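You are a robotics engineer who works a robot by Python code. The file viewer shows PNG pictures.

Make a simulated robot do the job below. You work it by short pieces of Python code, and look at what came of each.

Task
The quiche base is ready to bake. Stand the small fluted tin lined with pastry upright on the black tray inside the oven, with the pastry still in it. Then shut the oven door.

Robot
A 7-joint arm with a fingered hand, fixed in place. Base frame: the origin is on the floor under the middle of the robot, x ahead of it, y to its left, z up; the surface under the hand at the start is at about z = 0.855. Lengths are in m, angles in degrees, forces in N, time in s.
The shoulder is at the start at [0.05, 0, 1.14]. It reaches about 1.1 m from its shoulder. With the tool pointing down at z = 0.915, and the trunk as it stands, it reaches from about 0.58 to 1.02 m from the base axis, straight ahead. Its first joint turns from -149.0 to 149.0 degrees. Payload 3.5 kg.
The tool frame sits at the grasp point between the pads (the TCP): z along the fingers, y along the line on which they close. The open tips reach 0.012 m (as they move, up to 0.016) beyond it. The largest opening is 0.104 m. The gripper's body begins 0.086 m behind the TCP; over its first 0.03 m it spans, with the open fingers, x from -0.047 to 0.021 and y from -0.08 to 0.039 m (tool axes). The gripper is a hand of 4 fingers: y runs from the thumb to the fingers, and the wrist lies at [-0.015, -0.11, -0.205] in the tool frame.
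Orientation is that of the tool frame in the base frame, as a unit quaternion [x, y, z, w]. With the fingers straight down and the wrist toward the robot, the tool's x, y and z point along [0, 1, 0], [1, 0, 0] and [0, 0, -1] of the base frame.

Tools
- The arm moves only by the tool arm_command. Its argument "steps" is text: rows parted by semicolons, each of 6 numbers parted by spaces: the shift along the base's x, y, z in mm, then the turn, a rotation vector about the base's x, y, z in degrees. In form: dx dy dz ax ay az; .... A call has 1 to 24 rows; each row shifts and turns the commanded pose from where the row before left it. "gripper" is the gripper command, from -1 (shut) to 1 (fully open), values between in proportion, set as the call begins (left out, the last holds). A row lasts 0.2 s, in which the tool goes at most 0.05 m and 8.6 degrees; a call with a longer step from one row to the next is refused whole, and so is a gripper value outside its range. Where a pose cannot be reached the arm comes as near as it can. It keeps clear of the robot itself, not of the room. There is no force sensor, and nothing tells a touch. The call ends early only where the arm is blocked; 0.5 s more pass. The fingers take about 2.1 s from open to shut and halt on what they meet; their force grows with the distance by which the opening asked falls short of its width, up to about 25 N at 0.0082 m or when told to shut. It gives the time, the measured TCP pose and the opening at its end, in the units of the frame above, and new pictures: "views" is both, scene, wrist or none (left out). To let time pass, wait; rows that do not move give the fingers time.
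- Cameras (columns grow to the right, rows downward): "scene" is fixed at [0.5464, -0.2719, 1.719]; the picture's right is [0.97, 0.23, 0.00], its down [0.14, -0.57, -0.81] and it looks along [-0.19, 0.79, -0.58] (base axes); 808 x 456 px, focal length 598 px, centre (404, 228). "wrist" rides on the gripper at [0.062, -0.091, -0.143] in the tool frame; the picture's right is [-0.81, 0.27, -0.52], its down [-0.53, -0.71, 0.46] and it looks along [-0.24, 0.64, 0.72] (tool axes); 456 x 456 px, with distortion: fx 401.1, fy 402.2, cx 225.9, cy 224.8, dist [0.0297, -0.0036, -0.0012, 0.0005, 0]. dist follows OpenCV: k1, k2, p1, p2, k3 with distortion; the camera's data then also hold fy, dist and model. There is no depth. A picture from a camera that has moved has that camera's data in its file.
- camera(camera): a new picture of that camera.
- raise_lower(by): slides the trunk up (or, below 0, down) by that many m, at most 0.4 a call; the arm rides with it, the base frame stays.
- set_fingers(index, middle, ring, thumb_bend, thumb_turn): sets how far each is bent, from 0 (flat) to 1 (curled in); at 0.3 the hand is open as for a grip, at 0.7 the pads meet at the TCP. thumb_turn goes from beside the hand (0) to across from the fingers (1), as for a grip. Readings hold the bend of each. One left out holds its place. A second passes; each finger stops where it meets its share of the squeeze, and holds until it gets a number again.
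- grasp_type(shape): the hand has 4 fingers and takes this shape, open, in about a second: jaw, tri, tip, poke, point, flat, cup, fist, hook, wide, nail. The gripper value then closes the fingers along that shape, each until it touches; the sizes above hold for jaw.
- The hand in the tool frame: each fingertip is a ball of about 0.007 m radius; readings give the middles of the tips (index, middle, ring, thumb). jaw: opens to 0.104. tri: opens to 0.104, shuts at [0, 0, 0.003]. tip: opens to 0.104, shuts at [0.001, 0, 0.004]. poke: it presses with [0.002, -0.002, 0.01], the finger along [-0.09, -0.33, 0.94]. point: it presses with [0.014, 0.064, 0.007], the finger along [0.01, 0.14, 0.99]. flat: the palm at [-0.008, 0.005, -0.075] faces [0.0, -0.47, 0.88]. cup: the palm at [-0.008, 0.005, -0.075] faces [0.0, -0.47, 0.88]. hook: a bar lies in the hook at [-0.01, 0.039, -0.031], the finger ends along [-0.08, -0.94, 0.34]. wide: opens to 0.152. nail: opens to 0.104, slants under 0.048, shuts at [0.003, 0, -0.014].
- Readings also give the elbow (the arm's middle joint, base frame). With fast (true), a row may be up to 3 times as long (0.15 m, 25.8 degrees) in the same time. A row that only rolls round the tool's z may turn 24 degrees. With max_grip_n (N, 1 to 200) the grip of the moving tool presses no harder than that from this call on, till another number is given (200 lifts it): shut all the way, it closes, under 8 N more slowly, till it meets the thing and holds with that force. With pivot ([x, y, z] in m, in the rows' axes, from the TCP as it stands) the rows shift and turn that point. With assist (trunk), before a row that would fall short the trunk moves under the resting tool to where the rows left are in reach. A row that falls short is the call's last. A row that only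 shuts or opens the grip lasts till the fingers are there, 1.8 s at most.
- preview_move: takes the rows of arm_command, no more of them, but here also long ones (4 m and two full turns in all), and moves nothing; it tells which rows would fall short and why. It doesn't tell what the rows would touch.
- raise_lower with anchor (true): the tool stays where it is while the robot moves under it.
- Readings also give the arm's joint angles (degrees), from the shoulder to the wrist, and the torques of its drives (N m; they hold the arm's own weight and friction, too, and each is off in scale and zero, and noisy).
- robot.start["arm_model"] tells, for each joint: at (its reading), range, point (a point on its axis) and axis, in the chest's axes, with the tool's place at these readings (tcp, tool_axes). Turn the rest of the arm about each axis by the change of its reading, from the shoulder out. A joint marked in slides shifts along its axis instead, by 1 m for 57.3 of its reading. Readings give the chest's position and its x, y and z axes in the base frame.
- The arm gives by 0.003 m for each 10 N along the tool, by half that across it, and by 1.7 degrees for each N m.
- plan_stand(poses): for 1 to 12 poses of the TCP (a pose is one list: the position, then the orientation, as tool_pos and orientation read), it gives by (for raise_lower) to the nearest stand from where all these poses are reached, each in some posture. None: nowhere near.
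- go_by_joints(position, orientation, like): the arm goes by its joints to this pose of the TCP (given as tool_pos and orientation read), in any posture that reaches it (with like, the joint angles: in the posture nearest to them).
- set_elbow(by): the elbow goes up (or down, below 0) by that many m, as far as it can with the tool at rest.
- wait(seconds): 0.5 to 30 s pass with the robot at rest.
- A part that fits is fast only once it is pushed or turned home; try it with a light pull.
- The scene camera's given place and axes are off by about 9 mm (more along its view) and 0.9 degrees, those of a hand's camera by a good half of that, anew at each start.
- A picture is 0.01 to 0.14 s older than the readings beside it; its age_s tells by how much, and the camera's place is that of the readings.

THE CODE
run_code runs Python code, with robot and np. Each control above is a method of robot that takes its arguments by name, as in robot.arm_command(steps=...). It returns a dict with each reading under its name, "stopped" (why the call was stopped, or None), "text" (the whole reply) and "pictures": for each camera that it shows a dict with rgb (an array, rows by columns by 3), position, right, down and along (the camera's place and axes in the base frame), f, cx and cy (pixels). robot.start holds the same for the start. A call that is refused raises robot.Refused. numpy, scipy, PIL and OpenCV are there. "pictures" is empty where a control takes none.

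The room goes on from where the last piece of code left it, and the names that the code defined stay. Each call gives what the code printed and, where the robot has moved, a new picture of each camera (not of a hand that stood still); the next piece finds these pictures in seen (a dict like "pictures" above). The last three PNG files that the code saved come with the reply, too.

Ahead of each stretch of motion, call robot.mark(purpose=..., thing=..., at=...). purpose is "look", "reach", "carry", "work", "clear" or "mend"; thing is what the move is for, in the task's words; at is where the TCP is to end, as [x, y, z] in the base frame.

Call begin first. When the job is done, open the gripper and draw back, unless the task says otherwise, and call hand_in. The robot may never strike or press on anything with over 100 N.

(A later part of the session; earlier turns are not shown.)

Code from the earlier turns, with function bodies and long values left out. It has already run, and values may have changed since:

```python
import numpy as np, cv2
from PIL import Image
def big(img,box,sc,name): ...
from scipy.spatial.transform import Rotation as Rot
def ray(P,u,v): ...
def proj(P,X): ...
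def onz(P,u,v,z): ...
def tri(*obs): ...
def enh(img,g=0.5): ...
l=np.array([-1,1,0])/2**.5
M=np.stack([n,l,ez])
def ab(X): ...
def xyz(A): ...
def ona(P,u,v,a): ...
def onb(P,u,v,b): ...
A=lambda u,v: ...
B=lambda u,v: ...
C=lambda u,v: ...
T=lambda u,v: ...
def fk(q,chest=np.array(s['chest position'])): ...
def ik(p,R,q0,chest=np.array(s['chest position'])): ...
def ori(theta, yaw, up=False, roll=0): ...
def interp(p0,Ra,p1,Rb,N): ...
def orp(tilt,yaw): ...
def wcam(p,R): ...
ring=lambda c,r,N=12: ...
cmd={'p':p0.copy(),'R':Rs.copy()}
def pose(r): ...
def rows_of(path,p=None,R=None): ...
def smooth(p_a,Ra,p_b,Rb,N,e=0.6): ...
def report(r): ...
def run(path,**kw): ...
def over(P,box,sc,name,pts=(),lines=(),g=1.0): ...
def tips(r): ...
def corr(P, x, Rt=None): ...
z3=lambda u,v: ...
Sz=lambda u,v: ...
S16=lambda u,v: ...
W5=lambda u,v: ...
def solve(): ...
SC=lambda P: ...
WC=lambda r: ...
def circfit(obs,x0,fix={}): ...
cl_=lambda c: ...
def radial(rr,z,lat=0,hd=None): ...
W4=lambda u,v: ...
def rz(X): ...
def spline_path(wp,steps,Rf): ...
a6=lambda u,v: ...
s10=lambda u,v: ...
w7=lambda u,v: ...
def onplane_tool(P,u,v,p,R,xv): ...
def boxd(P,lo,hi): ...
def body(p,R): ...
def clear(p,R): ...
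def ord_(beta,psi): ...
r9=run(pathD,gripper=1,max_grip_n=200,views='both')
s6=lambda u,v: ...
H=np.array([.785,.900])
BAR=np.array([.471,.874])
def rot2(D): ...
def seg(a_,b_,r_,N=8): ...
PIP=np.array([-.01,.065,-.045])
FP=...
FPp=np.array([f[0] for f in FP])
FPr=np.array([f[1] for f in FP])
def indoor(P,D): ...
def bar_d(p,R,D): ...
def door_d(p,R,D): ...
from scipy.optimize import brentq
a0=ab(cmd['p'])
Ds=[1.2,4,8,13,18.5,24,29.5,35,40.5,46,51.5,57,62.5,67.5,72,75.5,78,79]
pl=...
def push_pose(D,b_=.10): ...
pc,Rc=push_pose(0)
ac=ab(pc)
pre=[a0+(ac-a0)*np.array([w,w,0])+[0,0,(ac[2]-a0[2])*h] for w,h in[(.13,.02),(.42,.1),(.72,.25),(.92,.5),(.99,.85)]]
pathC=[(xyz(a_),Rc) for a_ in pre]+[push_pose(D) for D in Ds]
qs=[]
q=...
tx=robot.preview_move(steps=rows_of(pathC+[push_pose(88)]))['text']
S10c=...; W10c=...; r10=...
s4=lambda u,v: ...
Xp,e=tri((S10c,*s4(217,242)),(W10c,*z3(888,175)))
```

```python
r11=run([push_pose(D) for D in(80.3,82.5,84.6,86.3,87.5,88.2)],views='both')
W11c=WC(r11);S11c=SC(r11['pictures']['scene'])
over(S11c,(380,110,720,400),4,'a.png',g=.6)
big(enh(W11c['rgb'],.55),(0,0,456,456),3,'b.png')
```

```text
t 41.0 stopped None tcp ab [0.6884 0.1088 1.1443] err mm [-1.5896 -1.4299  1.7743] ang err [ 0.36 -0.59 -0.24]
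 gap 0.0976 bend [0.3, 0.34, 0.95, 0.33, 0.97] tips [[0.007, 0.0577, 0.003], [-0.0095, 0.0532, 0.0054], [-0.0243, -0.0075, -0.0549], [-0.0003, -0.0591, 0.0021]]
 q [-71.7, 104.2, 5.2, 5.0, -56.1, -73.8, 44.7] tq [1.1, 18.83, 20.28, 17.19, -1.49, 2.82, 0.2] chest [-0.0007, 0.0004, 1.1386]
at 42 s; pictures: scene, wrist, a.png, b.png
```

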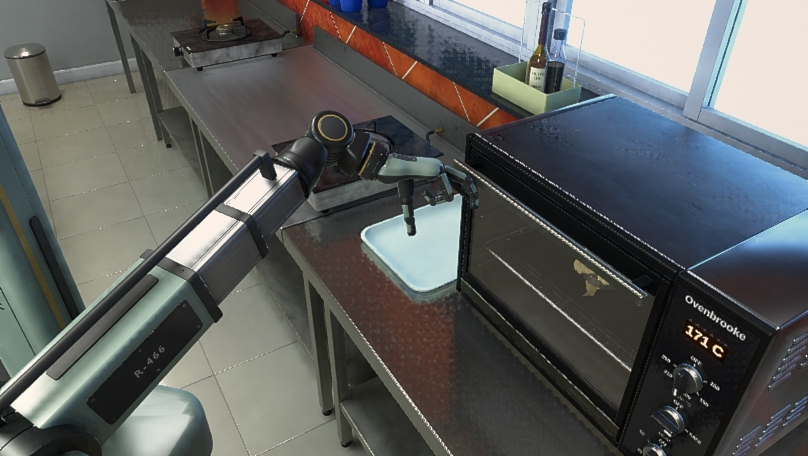

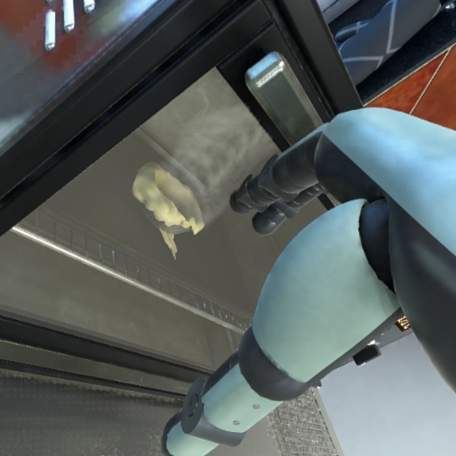

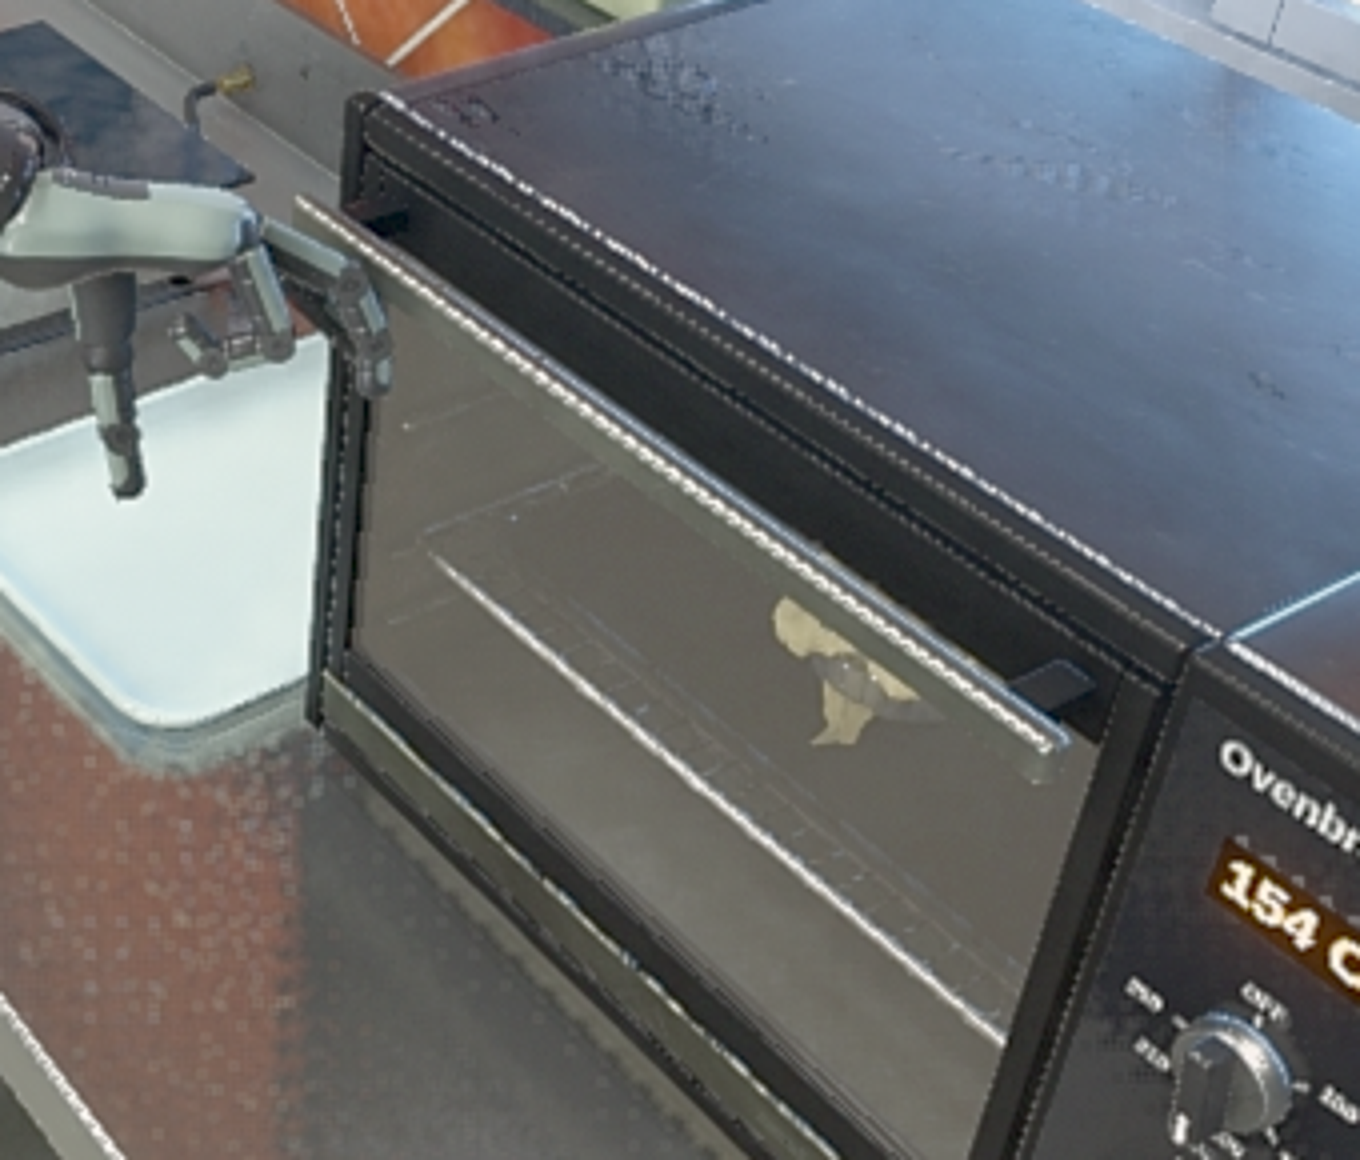

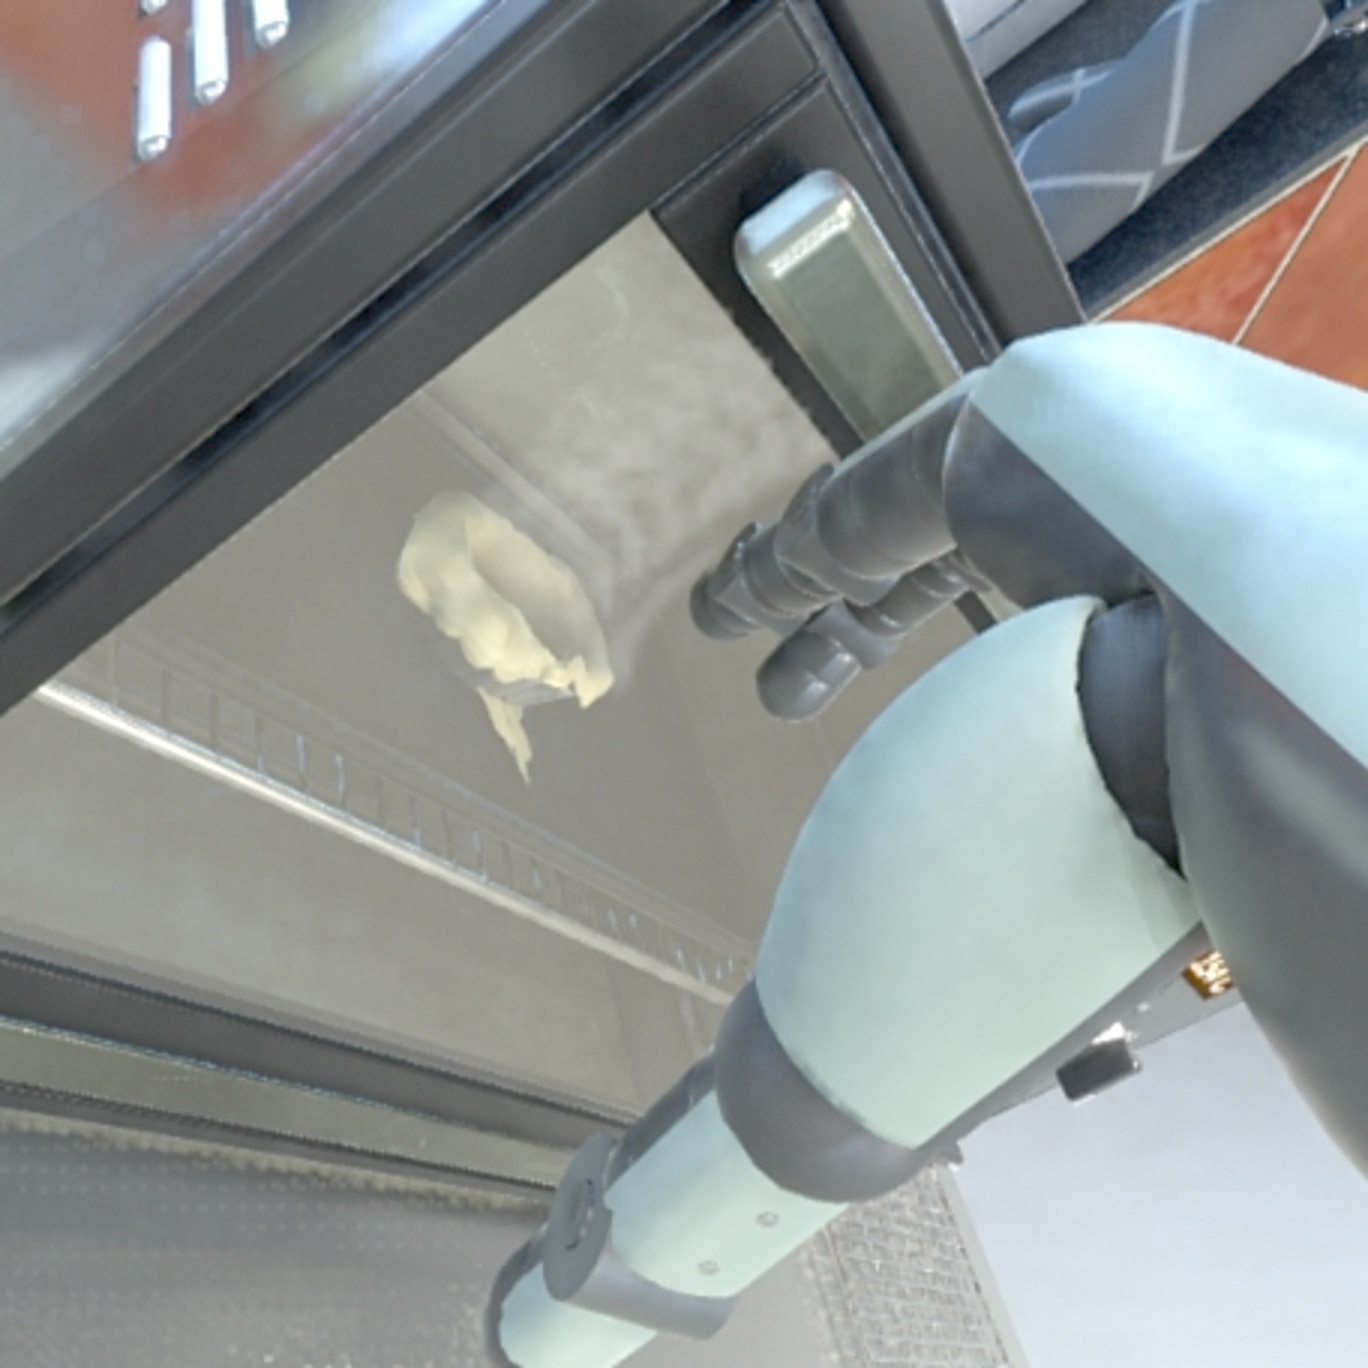

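```python
pe=cmd['p']+xyz([-.11,.035,0])
robot.mark(purpose='clear',thing='oven door',at=list(map(float,pe)))
r12=run(smooth(cmd['p'],cmd['R'],pe,cmd['R'],6),views='both')
S12=r12['pictures']['scene']
big(enh(S12['rgb'],.6),(380,110,760,456),4,'a.png')
big(enh(r12['pictures']['wrist']['rgb'],.55),(0,0,456,456),3,'b.png')
cr=[cv2.resize(enh(i[250:330,610:700],.6),None,fx=8,fy=8,interpolation=cv2.INTER_CUBIC) for i in(r11['pictures']['scene']['rgb'],S12['rgb'])]
Image.fromarray(np.hstack(cr)).save('c.png')
```

```text
t 44.6 stopped None tcp ab [0.5816 0.1423 1.143 ] err mm [ 1.7409 -0.1969  0.4743] ang err [-0.02 -0.21 -0.04]
 gap 0.1034 bend [0.3, 0.3, 0.95, 0.3, 0.97] tips [[0.007, 0.0577, 0.003], [-0.009, 0.0598, 0.0039], [-0.0243, -0.0075, -0.0549], [-0.0003, -0.0591, 0.0021]]
 q [-80.9, 106.4, 3.2, 3.0, -58.6, -82.6, 47.2] tq [-1.61, 14.66, 11.06, 7.04, -0.8, 0.54, 0.25] chest [-0.0017, 0.0019, 1.1393]
at 45 s; pictures: scene, wrist, a.png, b.png, c.png
```

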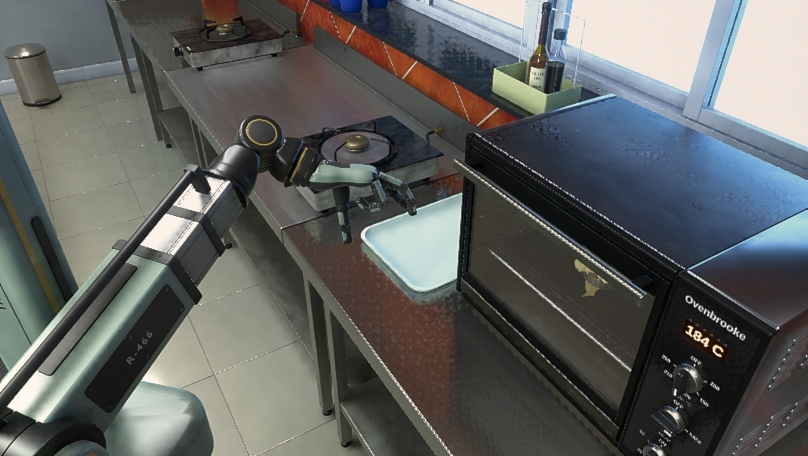

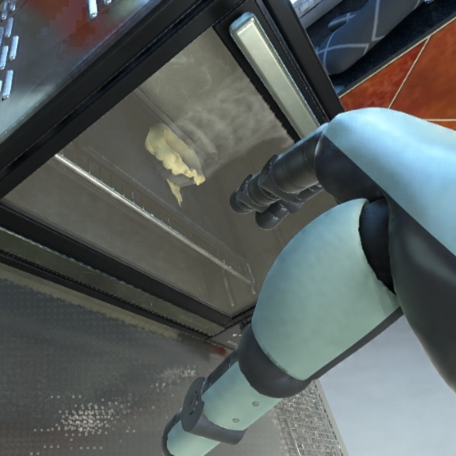

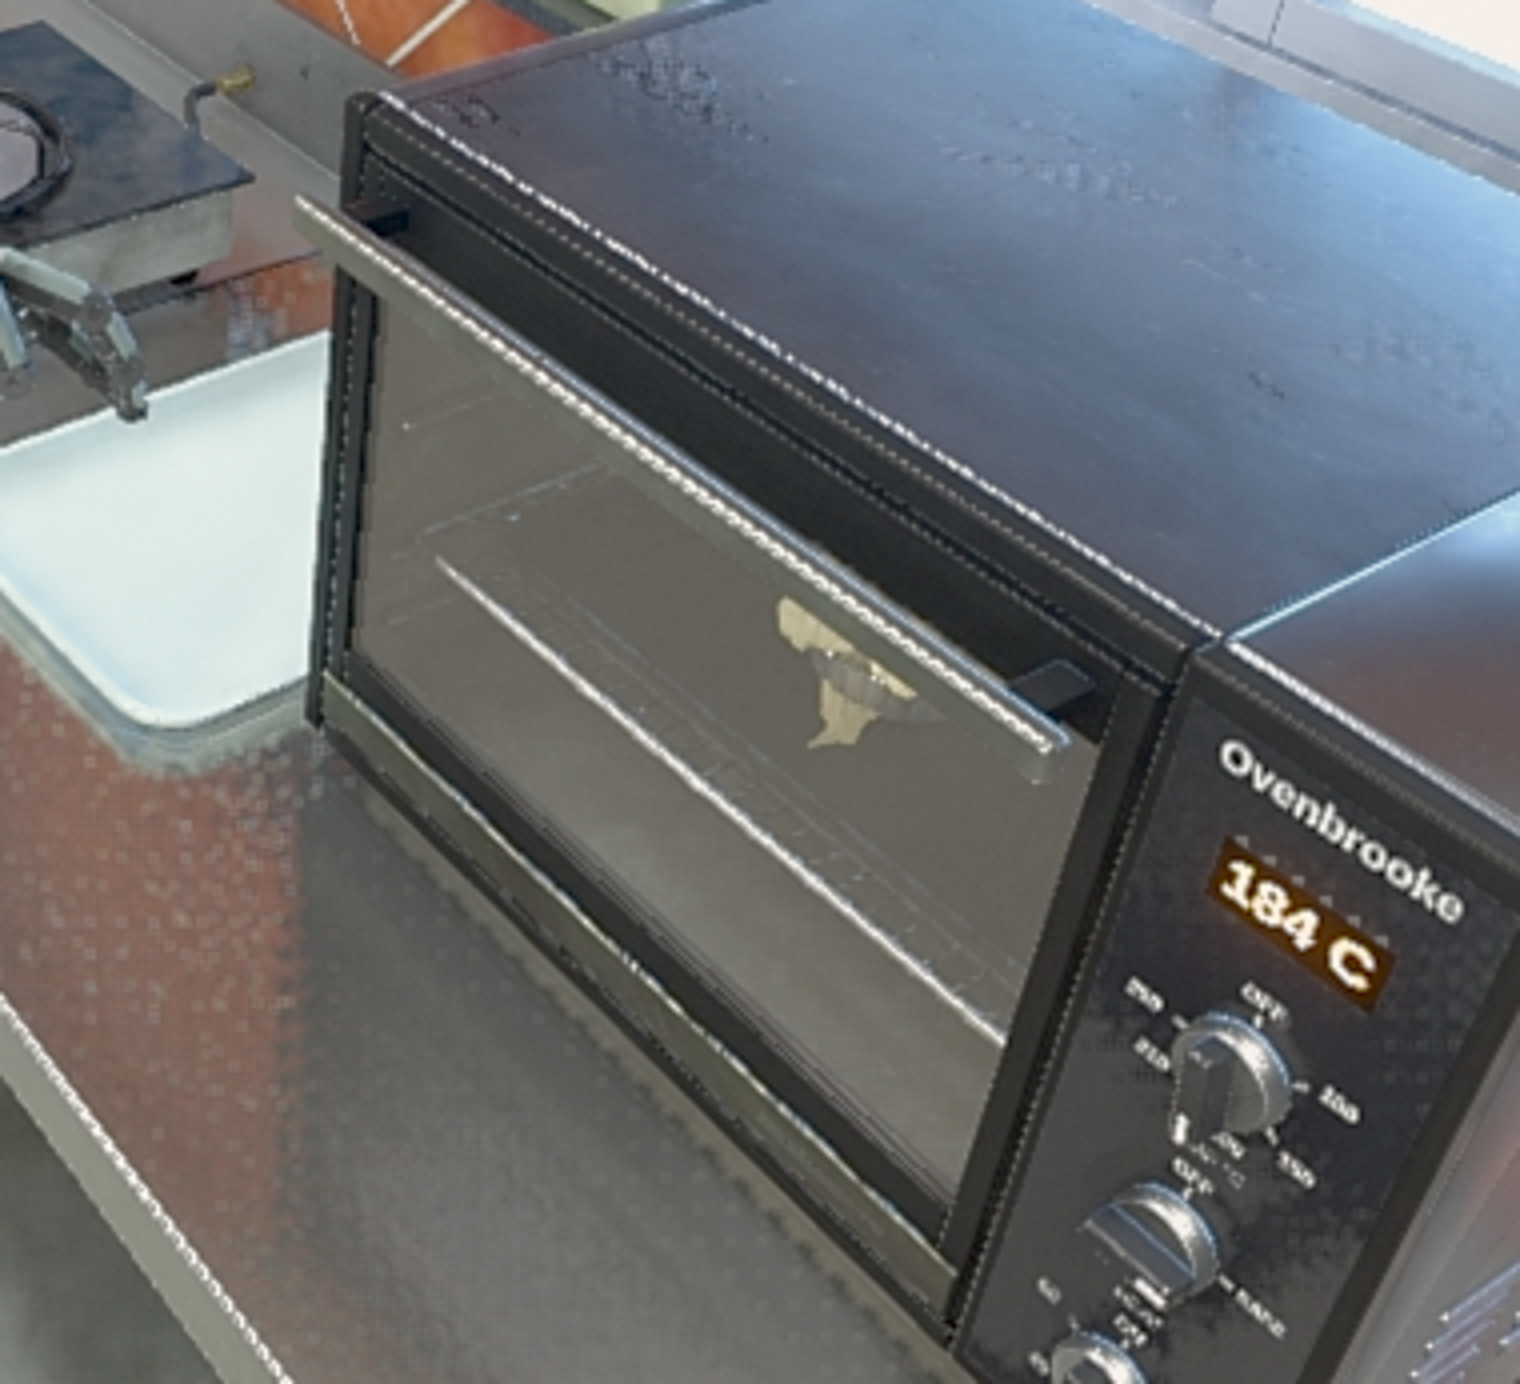

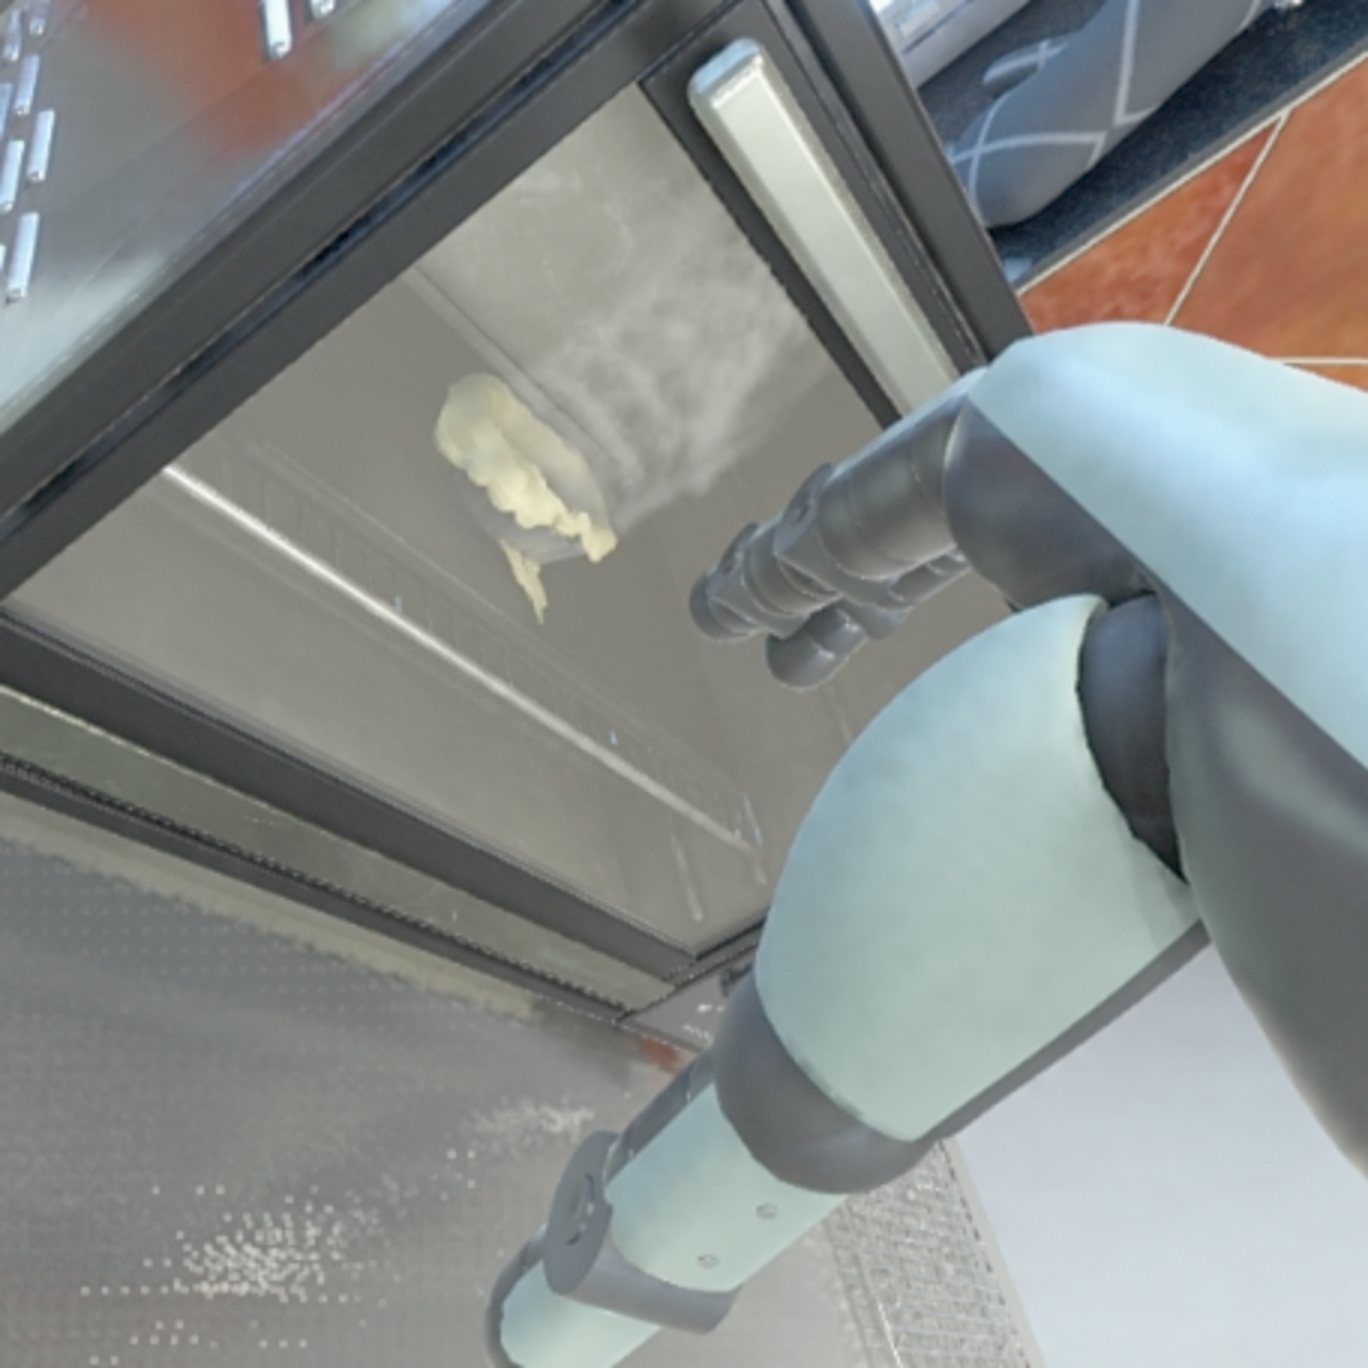

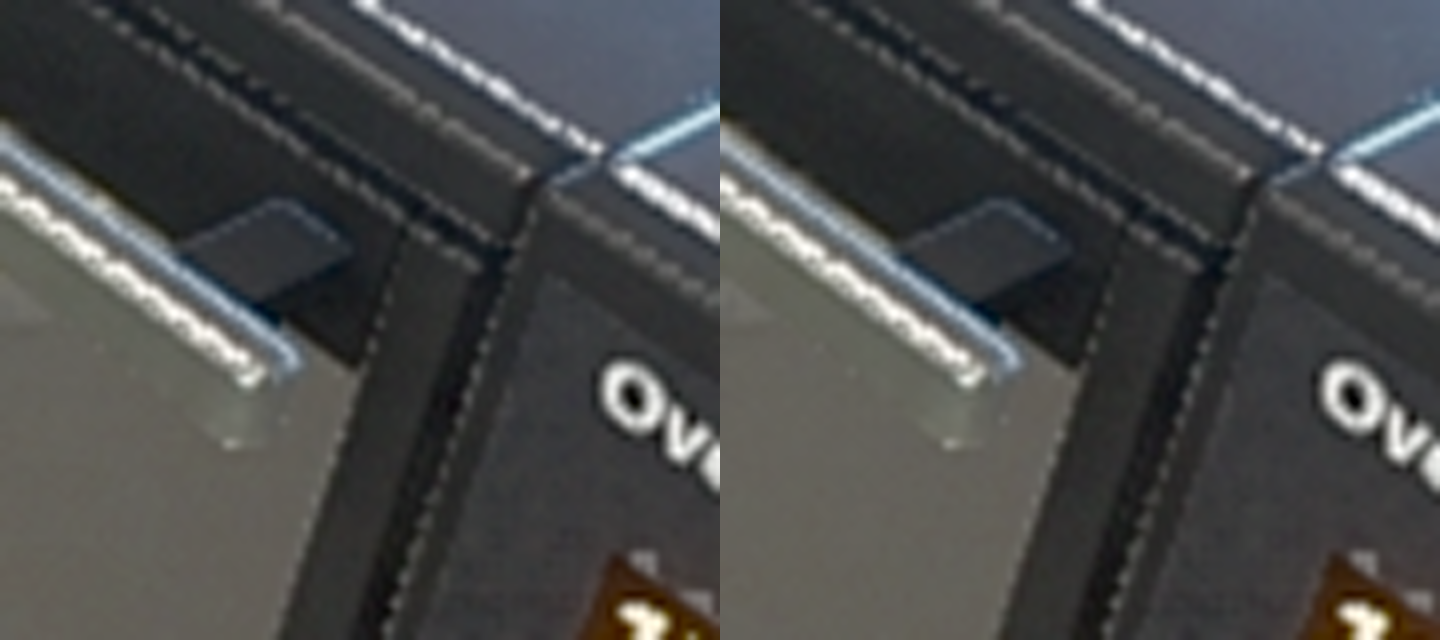

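Request:
hand_in()

```text
Handed in.
```

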